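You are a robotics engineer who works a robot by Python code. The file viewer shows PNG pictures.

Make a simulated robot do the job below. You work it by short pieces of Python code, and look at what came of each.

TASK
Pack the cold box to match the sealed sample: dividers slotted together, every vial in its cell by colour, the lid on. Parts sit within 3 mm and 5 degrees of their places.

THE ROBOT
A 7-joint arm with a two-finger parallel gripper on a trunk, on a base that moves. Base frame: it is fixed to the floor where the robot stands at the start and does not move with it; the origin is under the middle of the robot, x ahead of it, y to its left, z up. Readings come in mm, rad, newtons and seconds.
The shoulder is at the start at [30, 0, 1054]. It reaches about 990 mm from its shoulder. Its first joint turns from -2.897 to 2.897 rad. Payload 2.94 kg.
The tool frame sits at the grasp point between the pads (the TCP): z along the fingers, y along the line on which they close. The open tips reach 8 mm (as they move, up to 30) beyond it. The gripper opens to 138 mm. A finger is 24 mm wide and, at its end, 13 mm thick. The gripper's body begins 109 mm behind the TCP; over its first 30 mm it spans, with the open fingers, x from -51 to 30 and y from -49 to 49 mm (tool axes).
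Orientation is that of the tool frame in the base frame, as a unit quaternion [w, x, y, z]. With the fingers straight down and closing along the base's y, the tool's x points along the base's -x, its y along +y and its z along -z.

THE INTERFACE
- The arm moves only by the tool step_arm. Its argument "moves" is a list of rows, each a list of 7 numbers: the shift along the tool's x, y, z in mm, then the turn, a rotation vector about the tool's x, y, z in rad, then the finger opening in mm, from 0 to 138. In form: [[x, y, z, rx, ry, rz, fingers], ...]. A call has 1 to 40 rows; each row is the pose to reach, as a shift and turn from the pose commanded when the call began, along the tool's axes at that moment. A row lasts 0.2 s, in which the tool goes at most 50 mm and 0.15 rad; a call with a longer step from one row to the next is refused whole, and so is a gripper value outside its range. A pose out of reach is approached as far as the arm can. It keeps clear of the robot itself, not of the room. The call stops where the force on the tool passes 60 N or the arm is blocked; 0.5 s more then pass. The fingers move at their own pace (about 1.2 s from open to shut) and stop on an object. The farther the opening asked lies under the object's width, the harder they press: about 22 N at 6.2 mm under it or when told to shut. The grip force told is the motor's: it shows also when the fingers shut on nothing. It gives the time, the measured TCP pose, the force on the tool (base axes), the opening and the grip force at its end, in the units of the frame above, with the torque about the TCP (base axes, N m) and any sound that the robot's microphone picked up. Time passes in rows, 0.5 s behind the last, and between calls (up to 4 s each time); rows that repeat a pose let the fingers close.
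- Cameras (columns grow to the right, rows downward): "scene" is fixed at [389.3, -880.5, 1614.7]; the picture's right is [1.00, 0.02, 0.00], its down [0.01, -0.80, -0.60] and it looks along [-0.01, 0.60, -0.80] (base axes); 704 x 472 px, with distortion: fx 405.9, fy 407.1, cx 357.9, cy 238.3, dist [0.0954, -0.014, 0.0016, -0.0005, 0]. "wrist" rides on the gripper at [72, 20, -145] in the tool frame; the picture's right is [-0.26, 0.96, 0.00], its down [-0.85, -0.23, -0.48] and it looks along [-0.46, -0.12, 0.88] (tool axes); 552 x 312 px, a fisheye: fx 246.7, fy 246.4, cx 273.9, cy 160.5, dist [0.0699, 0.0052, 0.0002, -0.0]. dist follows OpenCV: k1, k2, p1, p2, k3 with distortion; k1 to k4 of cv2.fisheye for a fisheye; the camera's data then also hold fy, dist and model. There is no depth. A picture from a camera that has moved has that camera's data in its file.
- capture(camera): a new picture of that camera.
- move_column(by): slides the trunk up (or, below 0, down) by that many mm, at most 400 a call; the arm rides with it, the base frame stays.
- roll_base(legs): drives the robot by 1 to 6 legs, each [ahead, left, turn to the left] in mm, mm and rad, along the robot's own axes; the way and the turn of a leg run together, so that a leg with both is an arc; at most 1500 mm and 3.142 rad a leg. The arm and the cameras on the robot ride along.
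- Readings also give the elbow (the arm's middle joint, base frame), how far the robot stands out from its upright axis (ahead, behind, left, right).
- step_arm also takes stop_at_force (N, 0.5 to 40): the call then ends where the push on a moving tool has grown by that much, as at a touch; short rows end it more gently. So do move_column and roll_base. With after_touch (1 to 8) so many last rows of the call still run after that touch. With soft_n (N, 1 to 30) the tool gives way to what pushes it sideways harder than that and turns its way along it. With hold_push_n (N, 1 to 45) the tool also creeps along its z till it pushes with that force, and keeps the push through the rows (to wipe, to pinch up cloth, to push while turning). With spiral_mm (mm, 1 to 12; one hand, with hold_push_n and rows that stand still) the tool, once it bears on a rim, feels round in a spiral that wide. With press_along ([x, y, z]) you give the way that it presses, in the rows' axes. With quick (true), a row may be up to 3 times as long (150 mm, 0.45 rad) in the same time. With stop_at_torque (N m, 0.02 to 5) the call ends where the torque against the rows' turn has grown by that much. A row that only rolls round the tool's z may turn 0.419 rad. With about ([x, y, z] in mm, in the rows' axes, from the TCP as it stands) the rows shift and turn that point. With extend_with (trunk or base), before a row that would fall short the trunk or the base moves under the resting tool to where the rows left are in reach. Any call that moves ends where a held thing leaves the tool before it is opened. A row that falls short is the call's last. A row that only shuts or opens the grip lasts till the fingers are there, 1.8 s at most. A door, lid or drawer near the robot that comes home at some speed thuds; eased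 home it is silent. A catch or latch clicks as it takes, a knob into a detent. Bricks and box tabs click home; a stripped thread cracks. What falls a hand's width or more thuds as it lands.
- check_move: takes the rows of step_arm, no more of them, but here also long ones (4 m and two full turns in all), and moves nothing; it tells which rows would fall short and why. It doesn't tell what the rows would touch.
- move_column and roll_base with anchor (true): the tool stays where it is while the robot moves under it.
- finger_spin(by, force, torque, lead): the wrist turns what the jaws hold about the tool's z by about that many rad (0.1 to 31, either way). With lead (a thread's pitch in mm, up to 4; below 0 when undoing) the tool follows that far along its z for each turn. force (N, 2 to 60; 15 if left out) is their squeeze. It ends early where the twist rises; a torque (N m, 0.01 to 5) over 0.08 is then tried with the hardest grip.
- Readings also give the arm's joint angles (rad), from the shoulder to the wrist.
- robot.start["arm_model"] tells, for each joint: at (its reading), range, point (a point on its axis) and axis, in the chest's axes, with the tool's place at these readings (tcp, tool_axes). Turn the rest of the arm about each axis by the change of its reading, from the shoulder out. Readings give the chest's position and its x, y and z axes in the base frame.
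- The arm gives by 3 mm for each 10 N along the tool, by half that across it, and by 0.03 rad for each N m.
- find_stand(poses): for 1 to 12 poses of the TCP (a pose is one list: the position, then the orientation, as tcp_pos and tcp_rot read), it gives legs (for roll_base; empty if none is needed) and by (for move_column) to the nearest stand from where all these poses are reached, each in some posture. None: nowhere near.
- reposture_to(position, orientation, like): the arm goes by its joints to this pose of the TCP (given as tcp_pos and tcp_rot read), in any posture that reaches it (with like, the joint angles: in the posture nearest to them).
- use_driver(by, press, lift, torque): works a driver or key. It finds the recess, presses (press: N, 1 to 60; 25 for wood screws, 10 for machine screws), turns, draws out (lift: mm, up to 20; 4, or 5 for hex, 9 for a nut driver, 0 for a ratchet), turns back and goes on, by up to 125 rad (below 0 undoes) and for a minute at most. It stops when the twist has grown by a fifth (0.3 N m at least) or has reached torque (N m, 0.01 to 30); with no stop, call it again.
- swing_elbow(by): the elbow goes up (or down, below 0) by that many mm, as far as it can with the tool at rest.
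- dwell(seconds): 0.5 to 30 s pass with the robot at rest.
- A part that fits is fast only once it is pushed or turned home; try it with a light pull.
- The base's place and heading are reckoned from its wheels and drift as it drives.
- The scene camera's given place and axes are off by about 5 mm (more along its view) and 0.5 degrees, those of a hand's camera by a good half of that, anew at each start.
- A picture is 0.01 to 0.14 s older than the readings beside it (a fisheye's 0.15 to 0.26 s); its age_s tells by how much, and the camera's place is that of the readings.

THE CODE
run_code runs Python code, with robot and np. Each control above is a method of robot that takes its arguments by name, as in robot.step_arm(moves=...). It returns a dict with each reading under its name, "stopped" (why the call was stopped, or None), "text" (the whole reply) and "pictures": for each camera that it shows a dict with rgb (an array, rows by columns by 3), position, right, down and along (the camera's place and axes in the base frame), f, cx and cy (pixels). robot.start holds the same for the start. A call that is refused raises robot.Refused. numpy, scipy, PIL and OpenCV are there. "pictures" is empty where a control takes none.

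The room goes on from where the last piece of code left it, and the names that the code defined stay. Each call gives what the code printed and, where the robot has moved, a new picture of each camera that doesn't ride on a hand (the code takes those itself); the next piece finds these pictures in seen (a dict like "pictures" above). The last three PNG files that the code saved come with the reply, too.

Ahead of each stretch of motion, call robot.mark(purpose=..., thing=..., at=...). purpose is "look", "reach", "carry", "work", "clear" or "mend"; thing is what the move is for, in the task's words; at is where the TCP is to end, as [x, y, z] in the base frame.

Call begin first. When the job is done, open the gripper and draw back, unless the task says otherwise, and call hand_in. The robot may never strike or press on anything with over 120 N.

Request:
begin()

```text
The code runs in /workdir/runs/start0.
time_s: 0.0
tcp_pos: [57.3, -324.2, 1056.1]
tcp_rot: [0.0, 0.0, 1.0, 0.0]
ft_force: [0.3, 0.0, 0.3]
wrist_torque: [0.0, 0.0, 0.0]
width: 137.9
finger_force: 0.1
joint angles: [-0.127, -0.656, -1.122, 2.056, -0.588, 1.435, -0.808]
elbow: [-168.1, -56.4, 1348.6]
trunk travel left (down, up): [-274.0, 180.0]
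robot x, y, heading: [-2.1, 0.3, -0.001]
stands out: [283.0, 283.0, 283.0, 416.0]
chest position: [0.1, 0.1, 1053.8]
chest axes: [[1.0, 0.0, 0.0], [0.0, 1.0, 0.0], [0.0, 0.0, 1.0]]
at 0 s; pictures: scene
```

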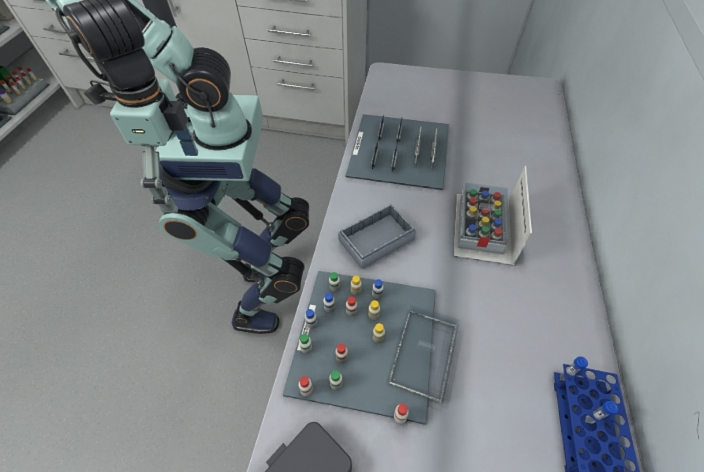

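```python
import numpy as np, cv2
from PIL import Image
s=robot.start
for k,v in s.items():
    if k!='pictures': print(k, v)
for k,v in s['pictures'].items():
    print(k,{a:b for a,b in v.items() if a!='rgb'})
im=s['pictures']['scene']['rgb']
def crop(im,x0,y0,x1,y1,sc,name):
    c=cv2.resize(im[y0:y1,x0:x1],None,fx=sc,fy=sc,interpolation=cv2.INTER_CUBIC)
    Image.fromarray(c).save(name)
crop(im,330,100,550,280,5,'a.png')
crop(im,270,255,480,440,5,'b.png')
w=robot.capture(camera='wrist')
print(w.keys())
print({a:b for a,b in w['pictures']['wrist'].items() if a!='rgb'})
Image.fromarray(w['pictures']['wrist']['rgb']).resize((1104,624)).save('c.png')
```

```text
stopped None
text time_s: 0.0
tcp_pos: [57.3, -324.2, 1056.1]
tcp_rot: [0.0, 0.0, 1.0, 0.0]
ft_force: [0.3, 0.0, 0.3]
wrist_torque: [0.0, 0.0, 0.0]
width: 137.9
finger_force: 0.1
joint angles: [-0.127, -0.656, -1.122, 2.056, -0.588, 1.435, -0.808]
elbow: [-168.1, -56.4, 1348.6]
trunk travel left (down, up): [-274.0, 180.0]
robot x, y, heading: [-2.1, 0.3, -0.001]
stands out: [283.0, 283.0, 283.0, 416.0]
chest position: [0.1, 0.1, 1053.8]
chest axes: [[1.0, 0.0, 0.0], [0.0, 1.0, 0.0], [0.0, 0.0, 1.0]]
time_s 0.0
tcp_pos [57.3, -324.2, 1056.1]
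tcp_rot [0.0, 0.0, 1.0, 0.0]
ft_force [0.3, 0.0, 0.3]
wrist_torque [0.0, 0.0, 0.0]
width 137.9
finger_force 0.1
joint angles [-0.127, -0.656, -1.122, 2.056, -0.588, 1.435, -0.808]
elbow [-168.1, -56.4, 1348.6]
trunk travel left (down, up) [-274.0, 180.0]
robot x, y, heading [-2.1, 0.3, -0.001]
stands out [283.0, 283.0, 283.0, 416.0]
chest position [0.1, 0.1, 1053.8]
chest axes [[1.0, 0.0, 0.0], [0.0, 1.0, 0.0], [0.0, 0.0, 1.0]]
arm_model {'at': [-0.12689, -0.65589, -1.12207, 2.056, -0.588, 1.43466, -0.80774], 'range': [[-2.86234, 2.86234], [-1.46608, 2.05949], [-2.56563, 2.56563], [0.03491, 2.56563], [-2.86234, 2.86234], [-2.00713, 2.00713], [-3.00197, 3.00197]], 'point': [[30.0, 0.0, -140.0], [30.0, 0.0, 0.0], [-35.3, -8.3, 85.6], [-172.2, -56.9, 294.3], [-106.6, -153.0, 307.4], [56.4, -323.4, 275.1], [56.4, -323.4, 205.1]], 'axis': [[0.0, 0.0, -1.0], [-0.1265, 0.992, 0.0], [-0.605, -0.0771, 0.7925], [0.6534, 0.5207, 0.5495], [0.6846, -0.7162, -0.1356], [0.7228, 0.691, -0.0001], [0.0, -0.0001, -1.0]], 'slides': [False, False, False, False, False, False, False], 'tcp': [56.4, -323.4, 3.1], 'tool_axes': [[-1.0, 0.0002, 0.0], [0.0002, 1.0, -0.0001], [0.0, -0.0001, -1.0]]}
scene {'position': array([ 389.3, -880.5, 1614.7]), 'right': array([0.9999, 0.0164, 0.    ]), 'down': array([ 0.0131, -0.7975, -0.6031]), 'along': array([-0.0099,  0.603 , -0.7977]), 'f': 405.9, 'cx': 357.9, 'cy': 238.3, 'fy': 407.1, 'dist': array([ 0.0954, -0.014 ,  0.0016, -0.0005,  0.    ]), 'model': 'radial', 'age_s': 0.07}
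wrist {'position': array([ -15.7, -304.5, 1201.2]), 'right': array([ 2.626e-01,  9.649e-01, -3.000e-04]), 'down': array([ 0.8479, -0.2307,  0.4772]), 'along': array([ 0.4604, -0.1256, -0.8788]), 'f': 246.7, 'cx': 273.9, 'cy': 160.5, 'fy': 246.4, 'dist': array([ 0.0699,  0.0052,  0.0002, -0.    ]), 'model': 'fisheye', 'age_s': 0.215}
dict_keys(['stopped', 'text', 'taken', 'pictures'])
{'position': array([ -15.7, -304.5, 1201.2]), 'right': array([ 2.626e-01,  9.649e-01, -3.000e-04]), 'down': array([ 0.8479, -0.2307,  0.4772]), 'along': array([ 0.4604, -0.1256, -0.8788]), 'f': 246.7, 'cx': 273.9, 'cy': 160.5, 'fy': 246.4, 'dist': array([ 0.0699,  0.0052,  0.0002, -0.    ]), 'model': 'fisheye', 'age_s': 0.215}
at 0 s; pictures: a.png, b.png, c.png
```

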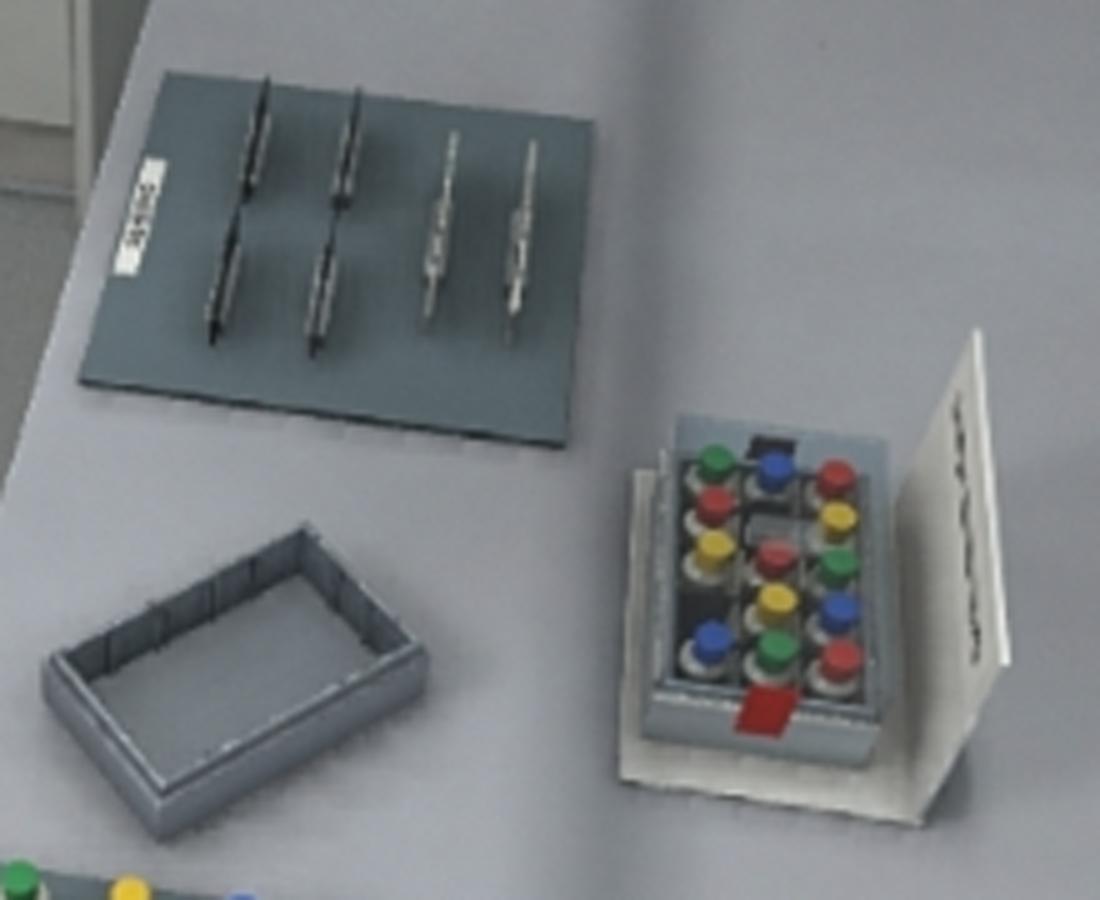

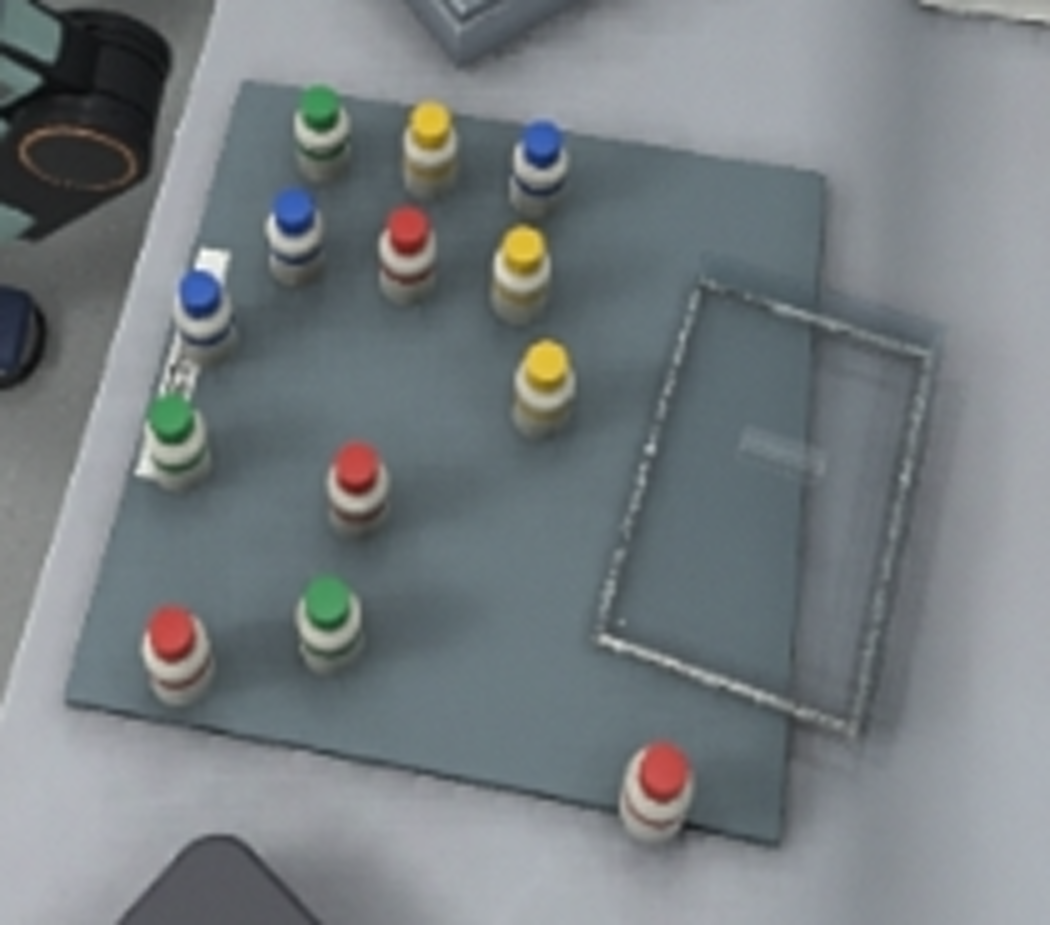

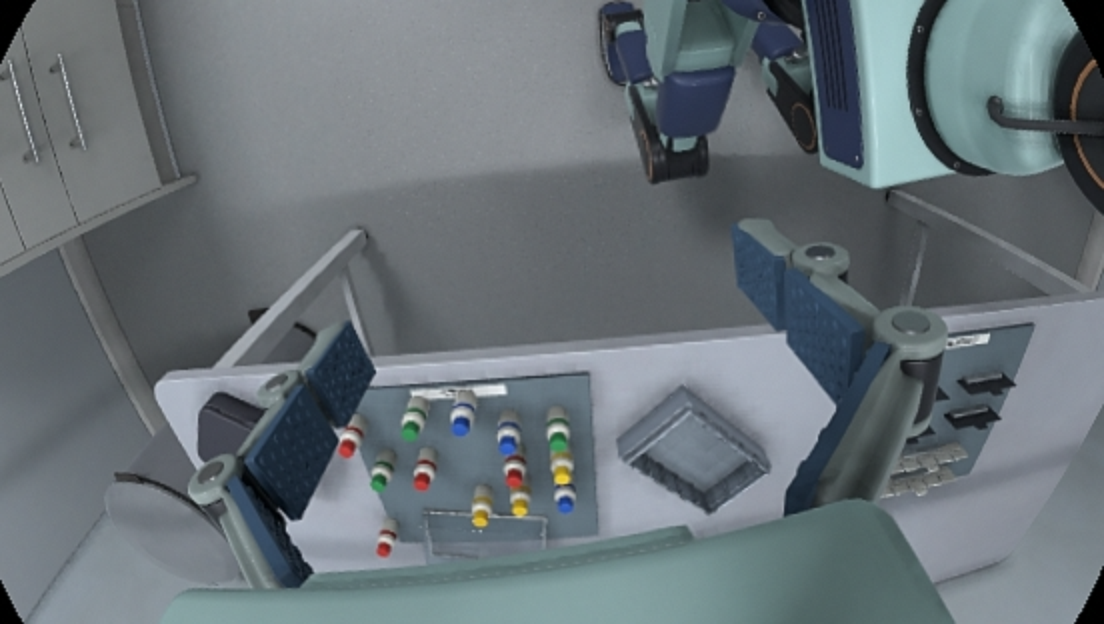

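```python
from scipy.spatial.transform import Rotation as Rot
from scipy.optimize import least_squares
import pickle
def Kof(c): return np.array([[c['f'],0,c['cx']],[0,c['fy'],c['cy']],[0,0,1.]])
def Rof(c):
    R=np.array([c['right'],c['down'],c['along']],float)
    u,_,vt=np.linalg.svd(R); return u@vt
def proj(c,P):
    P=np.atleast_2d(np.array(P,float))
    X=(P-c['position'])@Rof(c).T
    if c['model']=='fisheye':
        r=np.hypot(X[:,0],X[:,1]); th=np.arctan2(r,X[:,2]); k=c['dist']
        td=th*(1+k[0]*th**2+k[1]*th**4+k[2]*th**6+k[3]*th**8)
        s_=td/np.maximum(r,1e-9)
        return np.stack([c['f']*X[:,0]*s_+c['cx'],c['fy']*X[:,1]*s_+c['cy']],1)
    x=X[:,0]/X[:,2];y=X[:,1]/X[:,2];k1,k2,p1,p2,k3=c['dist'];r2=x*x+y*y
    q=1+k1*r2+k2*r2**2+k3*r2**3
    xd=x*q+2*p1*x*y+p2*(r2+2*x*x); yd=y*q+p1*(r2+2*y*y)+2*p2*x*y
    return np.stack([c['f']*xd+c['cx'],c['fy']*yd+c['cy']],1)
def ray(c,uv):
    uv=np.atleast_2d(np.array(uv,float))
    if c['model']=='fisheye':
        x=(uv[:,0]-c['cx'])/c['f'];y=(uv[:,1]-c['cy'])/c['fy'];td=np.hypot(x,y);th=td.copy();k=c['dist']
        for _ in range(20):
            th=th-(th*(1+k[0]*th**2+k[1]*th**4+k[2]*th**6+k[3]*th**8)-td)/(1+3*k[0]*th**2+5*k[1]*th**4+7*k[2]*th**6+9*k[3]*th**8)
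        s_=np.sin(th)/np.maximum(td,1e-12)
        d=np.stack([x*s_,y*s_,np.cos(th)],1)
    else:
        n=cv2.undistortPoints(uv.reshape(-1,1,2),Kof(c),np.array(c['dist'])).reshape(-1,2)
        d=np.c_[n,np.ones(len(n))]; d/=np.linalg.norm(d,axis=1)[:,None]
    return d@Rof(c)
def onz(c,uv,z):
    d=ray(c,uv); t=(z-c['position'][2])/d[:,2]
    return c['position']+d*t[:,None]
def tri(obs):
    A=np.zeros((3,3));b=np.zeros(3)
    for c,uv in obs:
        d=ray(c,uv)[0];M=np.eye(3)-np.outer(d,d);A+=M;b+=M@c['position']
    P=np.linalg.solve(A,b)
    return P,[float(np.linalg.norm(proj(c,P)[0]-uv)) for c,uv in obs]
def cu(x0,y0,sc,u,v): return np.array([x0+(u+.5)/sc-.5,y0+(v+.5)/sc-.5])
np.set_printoptions(precision=2,suppress=True,linewidth=160)
S0=s['pictures']['scene']; W0=w['pictures']['wrist']
# average several pictures to cut the grain
def avg(cam,n=8):
    ims=[];c=None
    for i in range(n):
        c=robot.capture(camera=cam)['pictures'][cam]; ims.append(c['rgb'].astype(np.float32))
    c=dict(c); c['rgb']=np.clip(np.mean(ims,0)+.5,0,255).astype(np.uint8); c['sd']=np.std(ims,0).mean()
    return c
S0=avg('scene');W0=avg('wrist');print(S0['sd'],W0['sd'])
crop(W0['rgb'],150,150,400,300,5,'c.png')
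crop(W0['rgb'],380,140,552,280,6,'d.png')
crop(S0['rgb'],440,160,540,270,9,'a.png')
pairs={'g1':((320,103),(558,441)),'y1':((431,119),(562,475)),'b1':((542,140),(566,503)),'r':((171,629),(347,449)),'r2':((664,767),(383,549)),'g':((172,413),(411,432))}
for k,(a,b) in pairs.items():
    print(k,tri([(S0,cu(270,255,5,*a)),(W0,cu(0,0,2,*b))]))
print(tri([(S0,cu(270,255,5,243,82)),(W0,cu(0,0,2,590,373))]))
print(tri([(S0,cu(270,255,5,825,175)),(W0,cu(0,0,2,598,533))]))
print(tri([(S0,cu(330,100,5,165,72)),(W0,cu(0,0,2,1034,323))]))
```

```text
0.69105977 3.6250894
g1 (array([ 324.75, -386.05,  818.  ]), [0.4137961024172894, 0.45315664101629693])
y1 (array([ 375.68, -394.3 ,  818.02]), [0.6340341299182631, 0.6533807190045755])
b1 (array([ 426.51, -402.41,  814.65]), [0.5850804258895775, 0.5661481424885154])
r (array([ 282.04, -619.72,  815.62]), [1.0555243413198414, 0.8558686986834269])
r2 (array([ 468.03, -667.29,  812.61]), [0.42522480474345814, 0.28191518612174443])
g (array([ 273.44, -533.74,  817.48]), [0.8322674491535127, 0.7840540462251461])
(array([ 283.18, -340.78,  766.7 ]), [0.42360619249533576, 0.48291058039787077])
(array([ 563.82, -387.94,  762.06]), [0.7000185386289597, 0.5869284308548244])
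(array([385.94, 268.97, 772.  ]), [1.6274750769477127, 1.8468098230233625])
at 0 s; pictures: c.png, d.png, a.png
```

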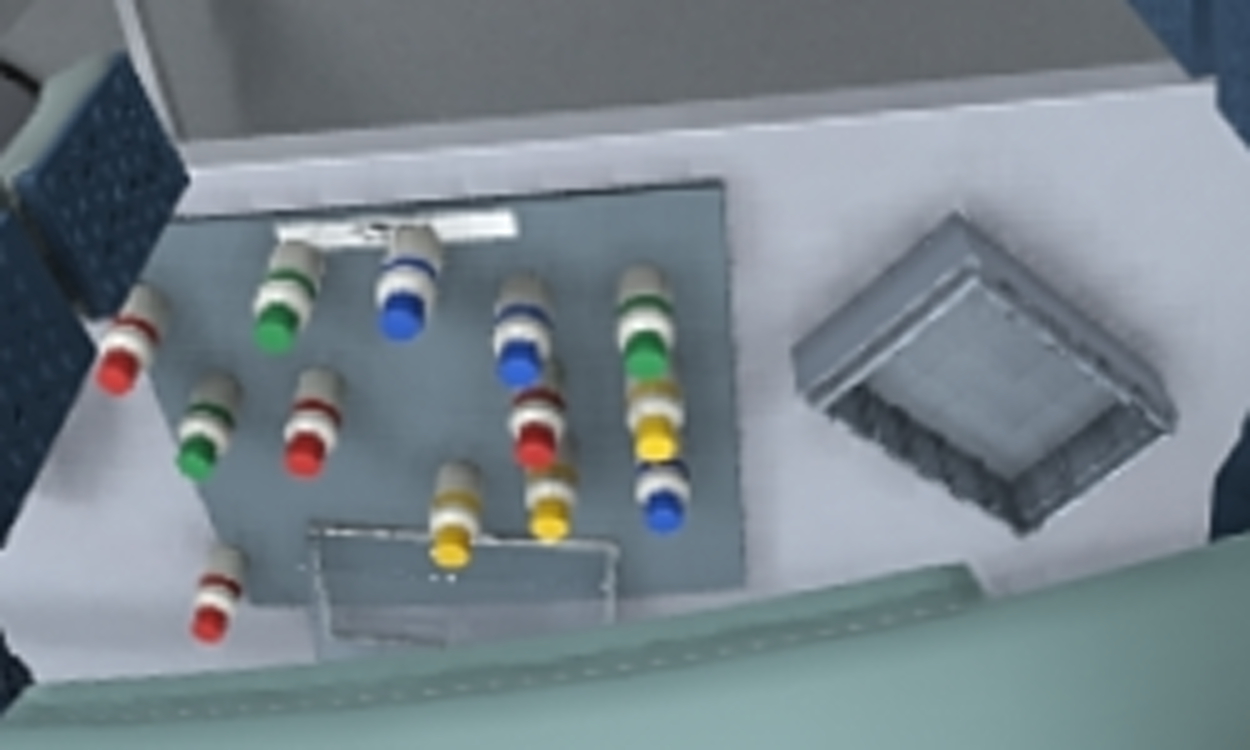

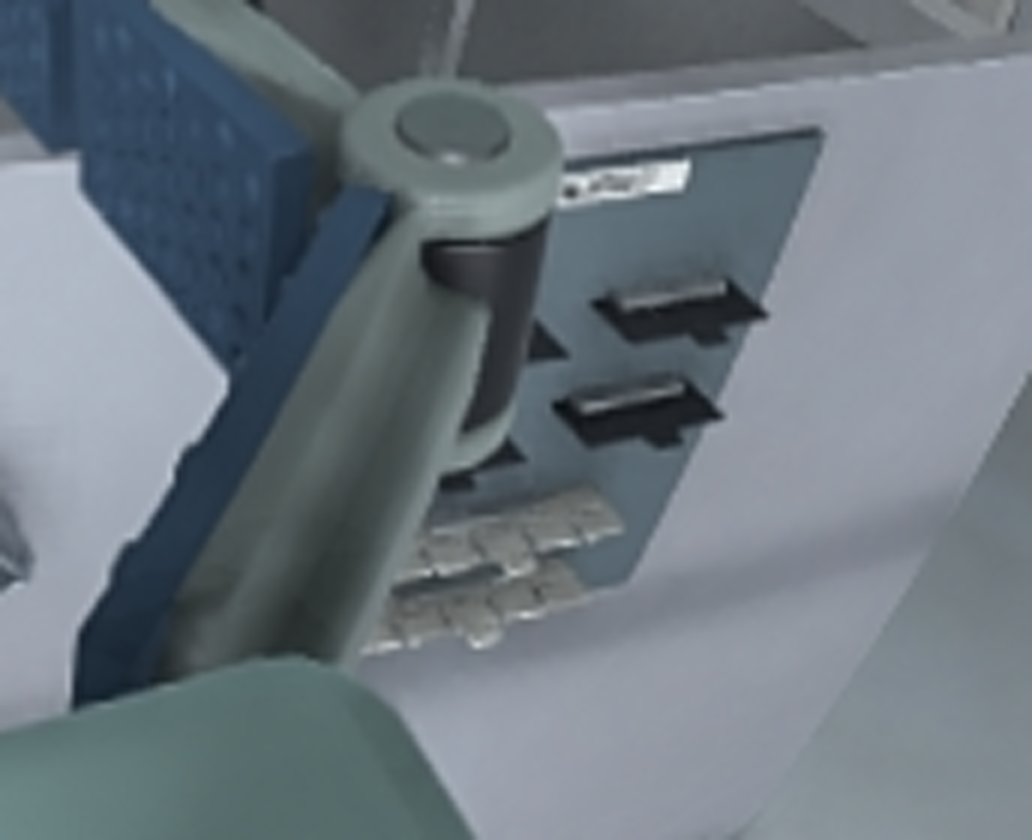

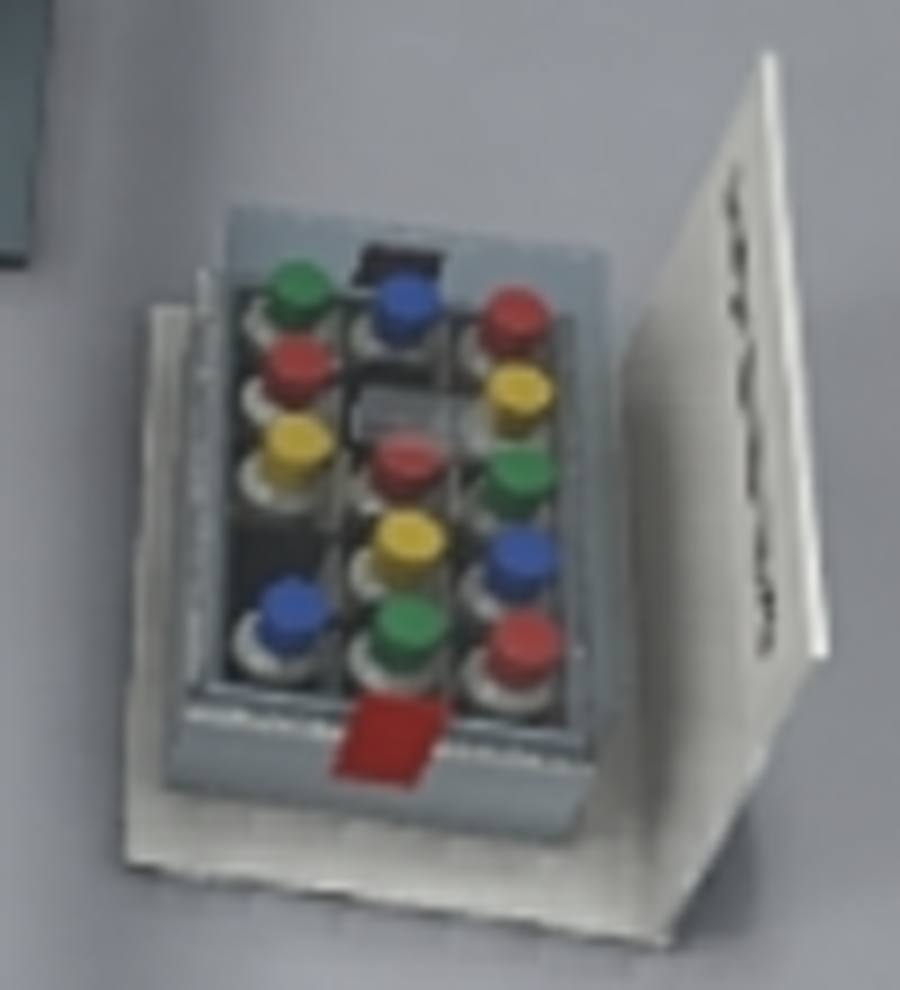

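```python
def ortho(c,x0,x1,y0,y1,z,res=2,name=None,grid=20):
    # top view: picture right = +x, up = +y
    xs=np.arange(x0,x1,1/res);ys=np.arange(y1,y0,-1/res)
    X,Y=np.meshgrid(xs,ys)
    uv=proj(c,np.c_[X.ravel(),Y.ravel(),np.full(X.size,z)]).astype(np.float32)
    o=cv2.remap(c['rgb'],uv[:,0].reshape(X.shape),uv[:,1].reshape(X.shape),cv2.INTER_CUBIC)
    if grid:
        for x in np.arange(np.ceil(x0/grid)*grid,x1,grid):
            u=int((x-x0)*res);cv2.line(o,(u,0),(u,8),(255,0,0),1);cv2.putText(o,str(int(x)),(u-12,20),0,.35,(255,0,0),1)
        for y in np.arange(np.ceil(y0/grid)*grid,y1,grid):
            v=int((y1-y)*res);cv2.line(o,(0,v),(8,v),(255,0,0),1);cv2.putText(o,str(int(y)),(10,v+4),0,.35,(255,0,0),1)
    if name: Image.fromarray(o).save(name)
    return o
ortho(S0,200,900,-760,320,765,1.2,'a.png',50)
crop(S0['rgb'],330,195,425,275,11,'b.png')
crop(S0['rgb'],345,105,455,195,10,'c.png')
for a,b in [((163,790),(975,275)),((57,655),(815,405)),((305,527),(1025,530)),((418,648),(1170,430))]:
    pass
A=[(163,790),(57,655),(305,527),(418,648)]
B=[(975,275),(815,405),(1025,530),(1170,430)]
for a in A:
    print(a,[ (np.round(tri([(S0,cu(330,100,5,*a)),(W0,cu(150,150,5,*b))])[0]),np.round(tri([(S0,cu(330,100,5,*a)),(W0,cu(150,150,5,*b))])[1][0],1)) for b in B])
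```

```text
(163, 790) [(array([ 398., -246.,  713.]), np.float64(6.1)), (array([ 390., -325.,  802.]), np.float64(0.1)), (array([ 407., -290.,  841.]), np.float64(22.4)), (array([ 407., -232.,  795.]), np.float64(29.1))]
(57, 655) [(array([ 335., -245.,  803.]), np.float64(0.5)), (array([ 333., -312.,  872.]), np.float64(6.0)), (array([ 352., -279.,  898.]), np.float64(13.9)), (array([ 350., -227.,  858.]), np.float64(19.7))]
(305, 527) [(array([ 428., -198.,  773.]), np.float64(24.1)), (array([ 414., -283.,  860.]), np.float64(30.4)), (array([ 451., -233.,  866.]), np.float64(7.4)), (array([ 464., -158.,  804.]), np.float64(0.8))]
(418, 648) [(array([ 506., -189.,  672.]), np.float64(18.9)), (array([ 479., -289.,  787.]), np.float64(25.9)), (array([ 520., -234.,  799.]), np.float64(0.6)), (array([ 540., -148.,  722.]), np.float64(6.8))]
at 0 s; pictures: a.png, b.png, c.png
```

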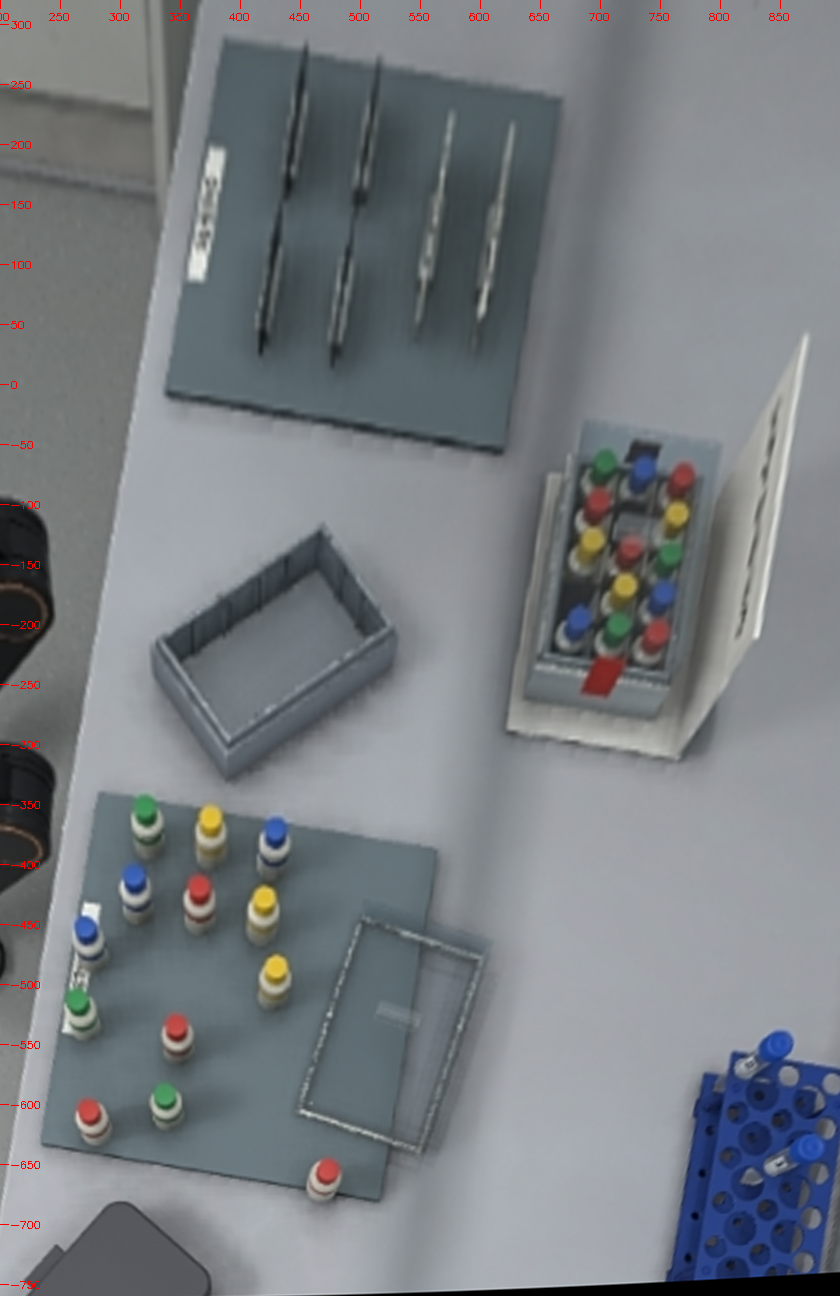

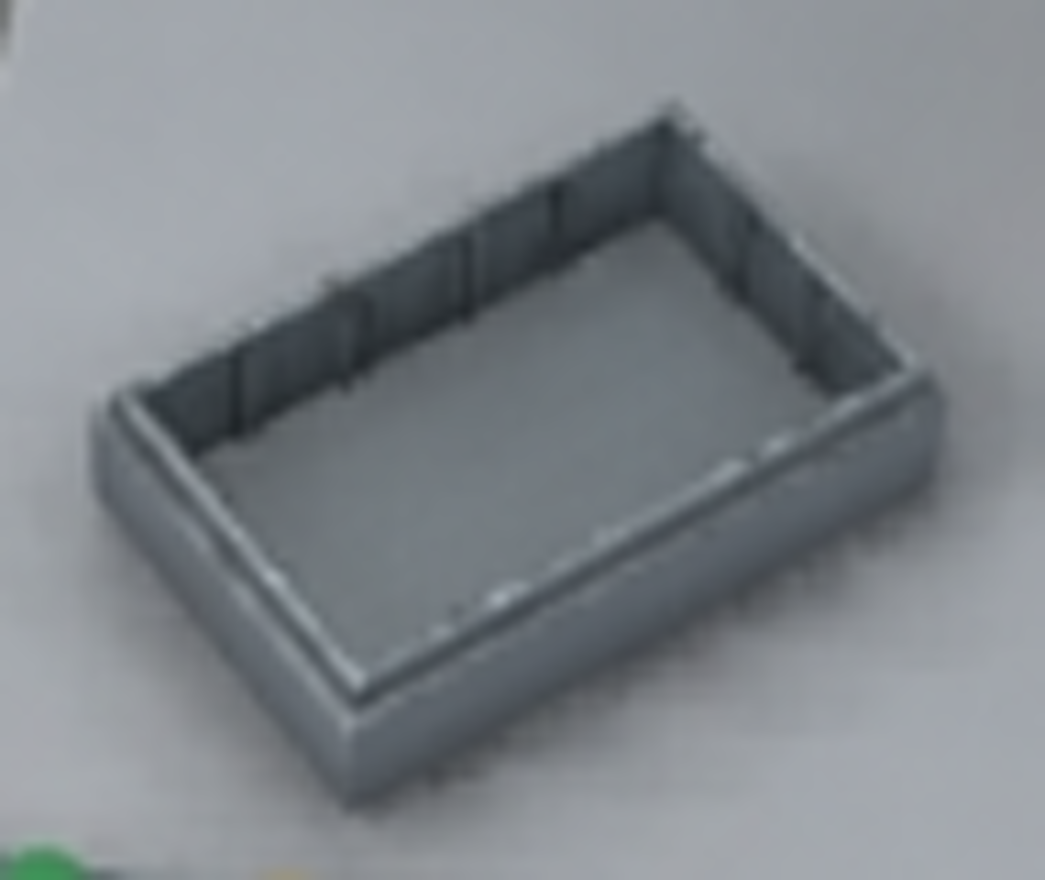

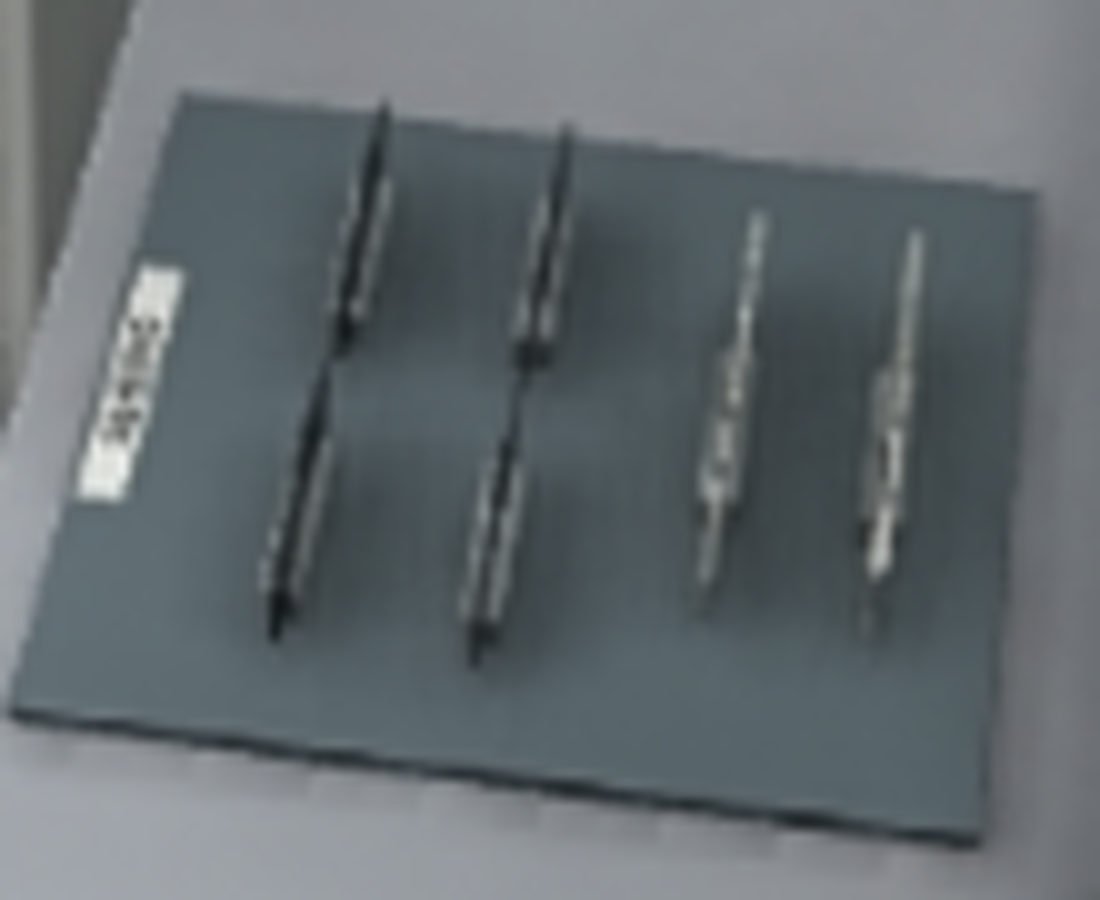

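```python
from scipy.spatial.transform import Slerp
from scipy.interpolate import CubicSpline, PchipInterpolator
R0=np.diag([-1.,1.,-1.])
def Rz(d): return Rot.from_euler('z',d,degrees=True).as_matrix()
def Ry_(psi): return Rz(psi)@R0
def q2R(q): return Rot.from_quat([q[1],q[2],q[3],q[0]]).as_matrix()
def R2q(R):
    q=Rot.from_matrix(R).as_quat(); return [q[3],q[0],q[1],q[2]]
def yaw_of(R): 
    M=R@R0.T; return np.degrees(np.arctan2(M[1,0]-M[0,1],M[0,0]+M[1,1]))
def tilt_of(R): return np.degrees(R[:2,2])
class St: pass
st=St(); st.p=np.array(s['tcp_pos'],float); st.R=R0.copy(); st.psi=0.; st.w=138.; st.last=s
LOG=[]
def rows_from(poses):
    rows=[]
    for p,R,wd in poses:
        rows.append([*(st.R.T@(np.array(p)-st.p)),*Rot.from_matrix(st.R.T@R).as_rotvec(),float(wd)])
    return [[float(x) for x in r] for r in rows]
def plan(wps,vmax=44.,rmax=7.5,blend=25.,ramp=2.0,wfun=None,nmin=2):
    """wps: list of (xyz,psi,width). Corners are rounded, the speed ramps up and down."""
    pts=[np.r_[st.p,st.psi,st.w]]+[np.r_[np.array(p,float),a,wd] for p,a,wd in wps]
    pts=np.array(pts)
    dense=[pts[0]]
    def seg(a,b,n=60): return [a+(b-a)*t for t in np.linspace(0,1,n)[1:]]
    cur=pts[0]
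    for i in range(1,len(pts)-1):
        a,b,c=pts[i-1],pts[i],pts[i+1]
        la=np.linalg.norm((b-a)[:3]);lc=np.linalg.norm((c-b)[:3])
        bl=blend[i-1] if hasattr(blend,'__len__') else blend
        ta=min(bl/max(la,1e-6),.5);tc=min(bl/max(lc,1e-6),.5)
        p0=b+(a-b)*ta;p2=b+(c-b)*tc
        dense+=seg(cur,p0)
        dense+=[(1-t)**2*p0+2*t*(1-t)*b+t*t*p2 for t in np.linspace(0,1,40)[1:]]
        cur=p2
    dense+=seg(cur,pts[-1]);D=np.array(dense)
    ds=np.maximum(np.linalg.norm(np.diff(D[:,:3],axis=0),axis=1)/vmax,np.abs(np.diff(D[:,3]))/rmax)+1e-9
    S=np.r_[0,np.cumsum(ds)];L=S[-1]
    n=max(int(np.ceil(L+ramp)),nmin)
    k=np.arange(n)+.5
    v=np.minimum(1,np.minimum(k,n-k)/max(ramp,1e-6))
    while L/v.sum()>1.0:
        n+=1;k=np.arange(n)+.5;v=np.minimum(1,np.minimum(k,n-k)/max(ramp,1e-6))
    u=np.cumsum(v)/v.sum()*L
    Q=np.stack([np.interp(u,S,D[:,j]) for j in range(5)],1)
    return Q
def show(r):
    R=q2R(r['tcp_rot'])
    print('t',r['time_s'],'tcp',r['tcp_pos'],'yaw %.2f'%yaw_of(R),'tilt',tilt_of(R),'cmd',st.p,'%.2f'%st.psi,'F',r['ft_force'],'T',r['wrist_torque'],'w',r['width'],r['finger_force'],'stop',r['stopped'])
    for l in r['text'].split('\n'):
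        if not l.startswith(('time_s','tcp_','ft_force','wrist_torque','width','finger_force','elbow','trunk travel','stands out','chest','robot x')): print('   ',l)
def run(Q,**kw):
    poses=[(q[:3],Ry_(q[3]),q[4]) for q in Q]
    r=robot.step_arm(moves=rows_from(poses),**kw)
    st.p=np.array(Q[-1][:3],float);st.psi=float(Q[-1][3]);st.R=Ry_(st.psi);st.w=float(Q[-1][4]);st.last=r
    LOG.append({k:v for k,v in r.items() if k!='pictures'})
    show(r);return r
def chk(Q):
    poses=[(q[:3],Ry_(q[3]),q[4]) for q in Q]
    return robot.check_move(moves=rows_from(poses))['text']
print(chk([[420,-215,905,35,138],[555,110,900,81,30],[555,110,840,81,30],[605,105,840,81,30],[427,-240,840,34,30],[445,200,850,81,30],[427,-240,840,124,30]]))
print(chk([[420,-215,905,35,138],[282,-620,840,0,30],[468,-667,840,0,30],[530,-545,840,0,30]]))
Q=plan([((250,-300,985),17,138),((420,-215,905),35,138)],blend=150);print(Q)
```

```text
every row is in reach
would fall short: row 3, 4 (row 3: joint 2 at its end (1 is at the shoulder); short by 121.0 mm and 0.0 rad; no clear posture reaches the last pose from here; it does with the base 71.0 mm ahead and -71.0 to the left; it does with the tool turned by [-0.524, 0.0, 0.0] rad about the base axes; with extend_with the robot looks for a place from which the rows are in reach)
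[[  66.88 -323.   1052.57    0.85  138.  ]
 [  95.62 -319.39 1041.96    3.38  138.  ]
 [ 133.94 -314.57 1027.82    6.76  138.  ]
 [ 172.2  -309.47 1013.62   10.15  138.  ]
 [ 209.95 -302.21  999.01   13.6   138.  ]
 [ 246.96 -292.46  983.97   17.11  138.  ]
 [ 283.07 -280.22  968.56   20.65  138.  ]
 [ 318.13 -265.58  952.84   24.23  138.  ]
 [ 352.19 -248.91  936.91   27.82  138.  ]
 [ 386.09 -231.95  920.96   31.41  138.  ]
 [ 411.52 -219.24  908.99   34.1   138.  ]
 [ 420.   -215.    905.     35.    138.  ]]
at 0 s; pictures: scene
```

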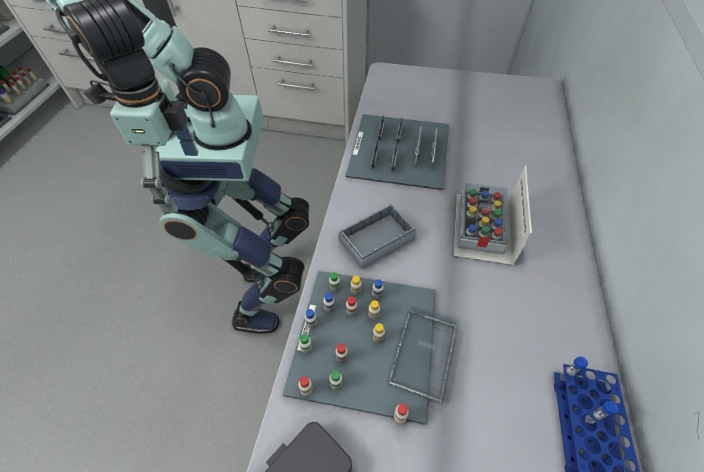

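```python
robot.mark(purpose='reach',thing='first long divider',at=[552,105,835])
r=run(Q)
PIC={}
def snap(name,n=10,scene=False):
    robot.capture(camera='wrist')
    c=avg('wrist',n); r=st.last
    c['tcp']=np.array(r['tcp_pos'],float);c['R']=q2R(r['tcp_rot']);c['cmd']=(st.p.copy(),st.psi);c['w']=r['width']
    PIC[name]=c
    if scene: PIC[name+'_s']=avg('scene',4)
    return c
c=snap('box0',scene=True)
crop(c['rgb'],0,0,552,312,2.5,'a.png')
crop(c['rgb'],180,10,380,220,5,'b.png')
print(r['tcp_rot'],{a:b for a,b in c.items() if a!='rgb'})
```

```text
t 2.9 tcp [419.7, -215.6, 905.6] yaw 35.02 tilt [-0.18 -0.18] cmd [ 420. -215.  905.] 35.00 F [-0.4, 0.3, -0.5] T [0.04, -0.01, -0.02] w 137.9 0.1 stop None
    joint angles: [-1.738, -0.684, -1.944, 1.923, -0.738, 1.068, -0.496]
    joints allow a turn about the tool's z of: [3.84, -2.793]
[-0.002, -0.301, 0.954, -0.001] {'position': array([ 349.1, -239.6, 1050. ]), 'right': array([-0.34,  0.94, -0.  ]), 'down': array([0.83, 0.3 , 0.47]), 'along': array([ 0.45,  0.16, -0.88]), 'f': 246.7, 'cx': 273.9, 'cy': 160.5, 'fy': 246.4, 'dist': array([ 0.07,  0.01,  0.  , -0.  ]), 'model': 'fisheye', 'age_s': 0.218, 'sd': np.float32(4.1935706), 'tcp': array([ 419.7, -215.6,  905.6]), 'R': array([[-0.82, -0.57, -0.  ],
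       [-0.57,  0.82, -0.  ],
       [ 0.  , -0.  , -1.  ]]), 'cmd': (array([ 420., -215.,  905.]), 35.0), 'w': 137.9}
at 3 s; pictures: scene, a.png, b.png
```

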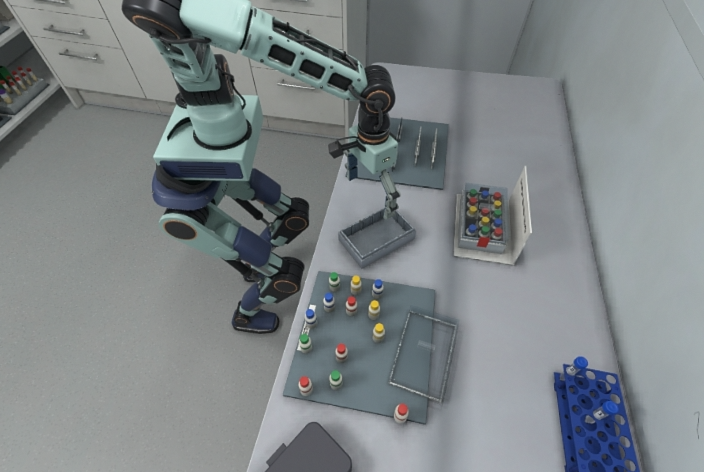

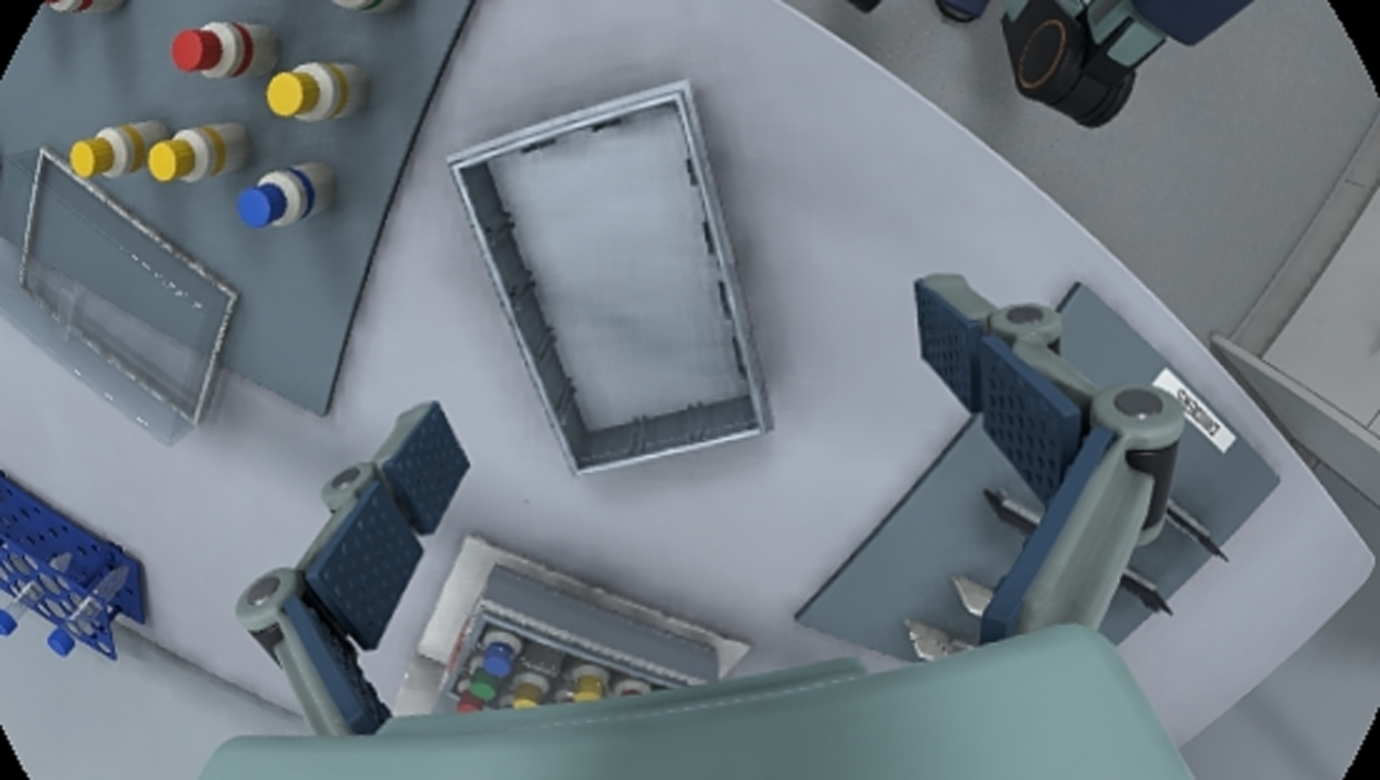

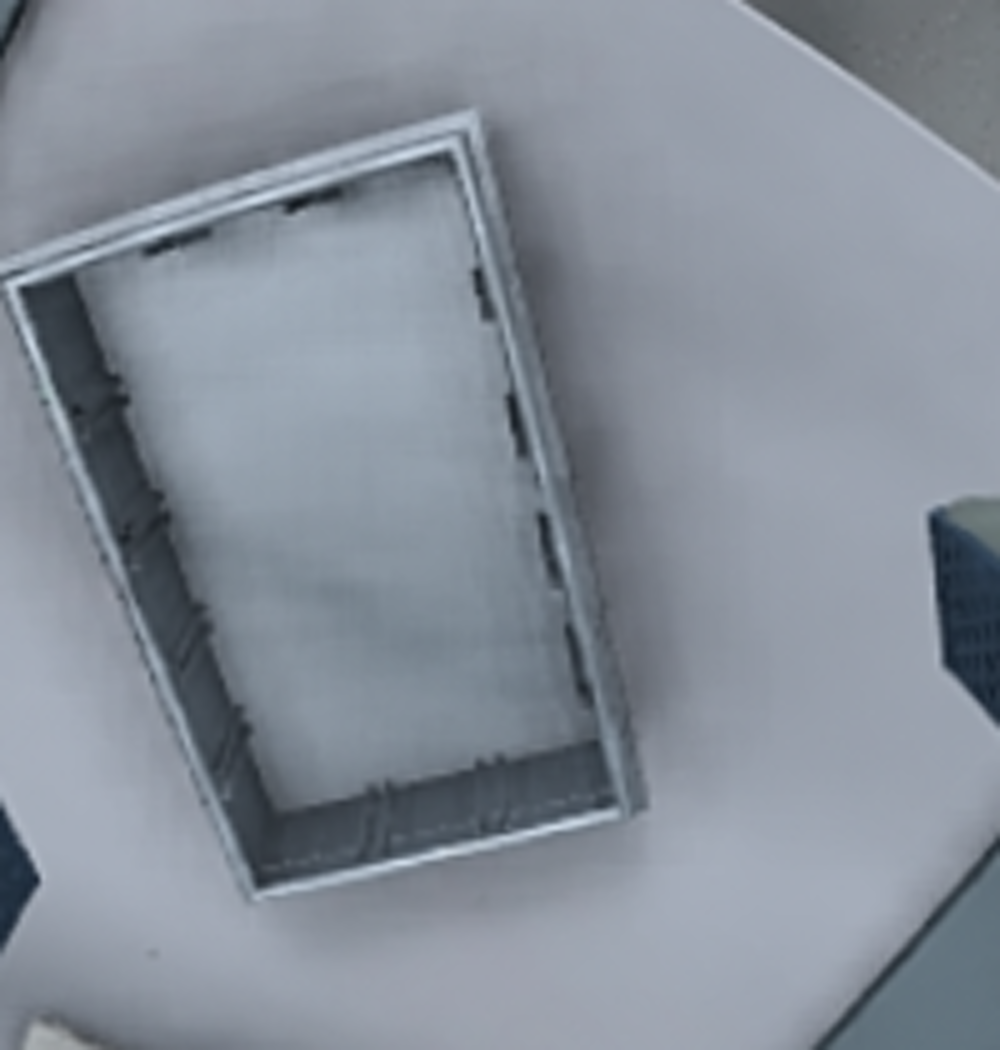

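```python
c=PIC['box0']
print(c['right'].tolist(),c['down'].tolist(),c['along'].tolist())
sc=lambda u,v:cu(345,105,10,u,v); wc=lambda u,v:cu(0,0,2.5,u,v)
print(tri([(S0,sc(707,578)),(c,wc(952,577))]))
print(tri([(S0,sc(878,570)),(c,wc(906,622))]))
print('short far',tri([(S0,sc(385,103)),(c,wc(1227,559))]),tri([(S0,sc(568,123)),(c,wc(1171,611))]))
for z in (795,):
    for a,b in [((707,578),(760,213)),((878,570),(917,232))]:
        A=onz(S0,sc(*a),z)[0];B=onz(S0,sc(*b),z)[0];print(A,B,(A+B)/2,np.linalg.norm(A-B),np.degrees(np.arctan2(*(B-A)[1::-1])))
bc=lambda u,v:cu(180,10,5,u,v); s2=lambda u,v:cu(330,195,11,u,v); w2=lambda u,v:cu(150,150,5,u,v)
print(tri([(S0,s2(362,690)),(c,bc(10,289)),(W0,w2(815,405))]))
print(tri([(S0,s2(122,395)),(c,bc(456,141)),(W0,w2(975,275))]))
print(tri([(S0,s2(672,108)),(c,bc(627,813)),(W0,w2(1170,430))]))
print(tri([(S0,s2(922,370)),(c,bc(253,896)),(W0,w2(1025,530))]))
def orthoR(c,cen,ang,hx,hy,z,res=5,name=None,tick=10):
    # top view in a turned frame: right = direction ang
    a=np.radians(ang);e1=np.array([np.cos(a),np.sin(a)]);e2=np.array([-e1[1],e1[0]])
    xs=np.arange(-hx,hx,1/res);ys=np.arange(hy,-hy,-1/res);X,Y=np.meshgrid(xs,ys)
    P=np.array(cen[:2])+X.reshape(-1,1)*e1+Y.reshape(-1,1)*e2
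    uv=proj(c,np.c_[P,np.full(len(P),z)]).astype(np.float32)
    o=cv2.remap(c['rgb'],uv[:,0].reshape(X.shape),uv[:,1].reshape(X.shape),cv2.INTER_CUBIC)
    if tick:
        for x in np.arange(np.ceil(-hx/tick)*tick,hx,tick):
            u=int(round((x+hx)*res));cv2.line(o,(u,0),(u,8),(255,0,0),1);cv2.putText(o,str(int(x)),(u-10,20),0,.35,(255,0,0),1)
        for y in np.arange(np.ceil(-hy/tick)*tick,hy,tick):
            v=int(round((hy-y)*res));cv2.line(o,(0,v),(8,v),(255,0,0),1);cv2.putText(o,str(int(y)),(10,v+4),0,.35,(255,0,0),1)
    if name: Image.fromarray(o).save(name)
    return o
orthoR(c,(427,-240),34.4,100,70,802,6,'a.png');
```

```text
[-0.3378, 0.9412, -0.0011] [0.8291, 0.2981, 0.4729] [0.4455, 0.1588, -0.8811]
(array([539.47,   5.01, 798.82]), [2.7401596952158203, 5.04135223466017])
(array([587.88,   4.52, 797.33]), [4.204496499615991, 7.222744064200153])
short far (array([456.11, 205.89, 812.73]), [2.9215136015998806, 5.040939710519232]) (array([512.12, 197.95, 811.02]), [2.833906296647616, 4.686445223528472])
[542.76  20.44 795.  ] [570.3  187.85 795.  ] [556.53 104.14 795.  ] 169.6603292148775 80.65656109309246
[592.92  24.3  795.  ] [618.82 178.72 795.  ] [605.87 101.51 795.  ] 156.56889583528354 80.47779264732544
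(array([ 397.63, -321.97,  798.03]), [2.6735921568226213, 8.468458865477224, 1.7481577264465915])
(array([ 341.83, -242.56,  798.42]), [2.9870403590367935, 9.396992355594048, 1.648819044476991])
(array([ 467.35, -157.38,  805.94]), [1.3220832301881604, 5.780591030370936, 2.1948614293905053])
(array([ 522.29, -233.05,  802.01]), [0.9520177325541215, 5.139789664022274, 2.124536522661639])
at 3 s; pictures: a.png
```

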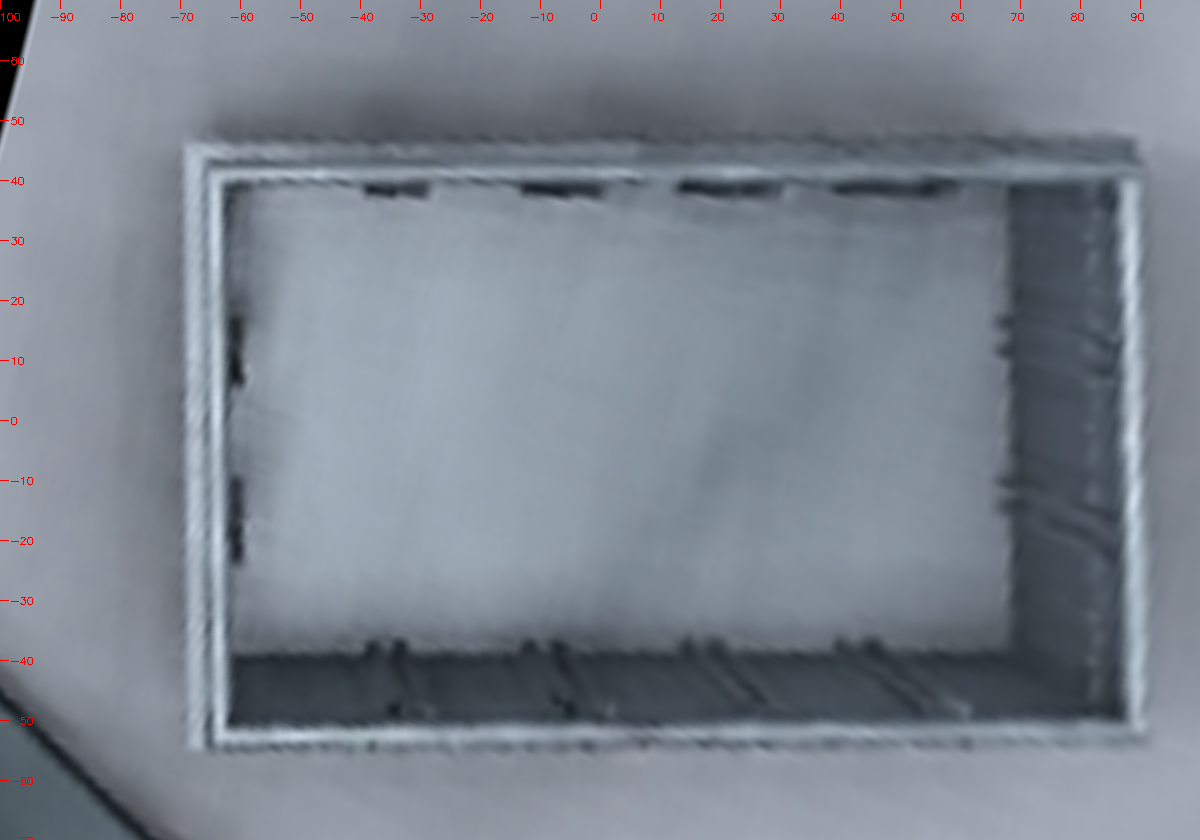

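```python
Q=plan([((510,-80,905),57,85),((565,100,890),80.6,30)],blend=100)
r=run(Q)
c=snap('L1a',scene=True)
crop(c['rgb'],0,0,552,312,2.5,'a.png')
crop(c['rgb'],170,10,380,220,5,'b.png')
crop(PIC['L1a_s']['rgb'],370,40,480,180,7,'c.png')
```

```text
t 5.4 tcp [563.3, 100.5, 891.0] yaw 80.59 tilt [-0.25 -0.06] cmd [565. 100. 890.] 80.60 F [-0.8, -0.5, -0.2] T [-0.03, -0.06, 0.02] w 29.5 0.0 stop None
    joint angles: [-2.62, -0.96, -1.967, 1.55, -0.913, 1.267, -0.613]
    joints allow a turn about the tool's z of: [3.84, -2.443]
at 5 s; pictures: scene, a.png, b.png, c.png
```

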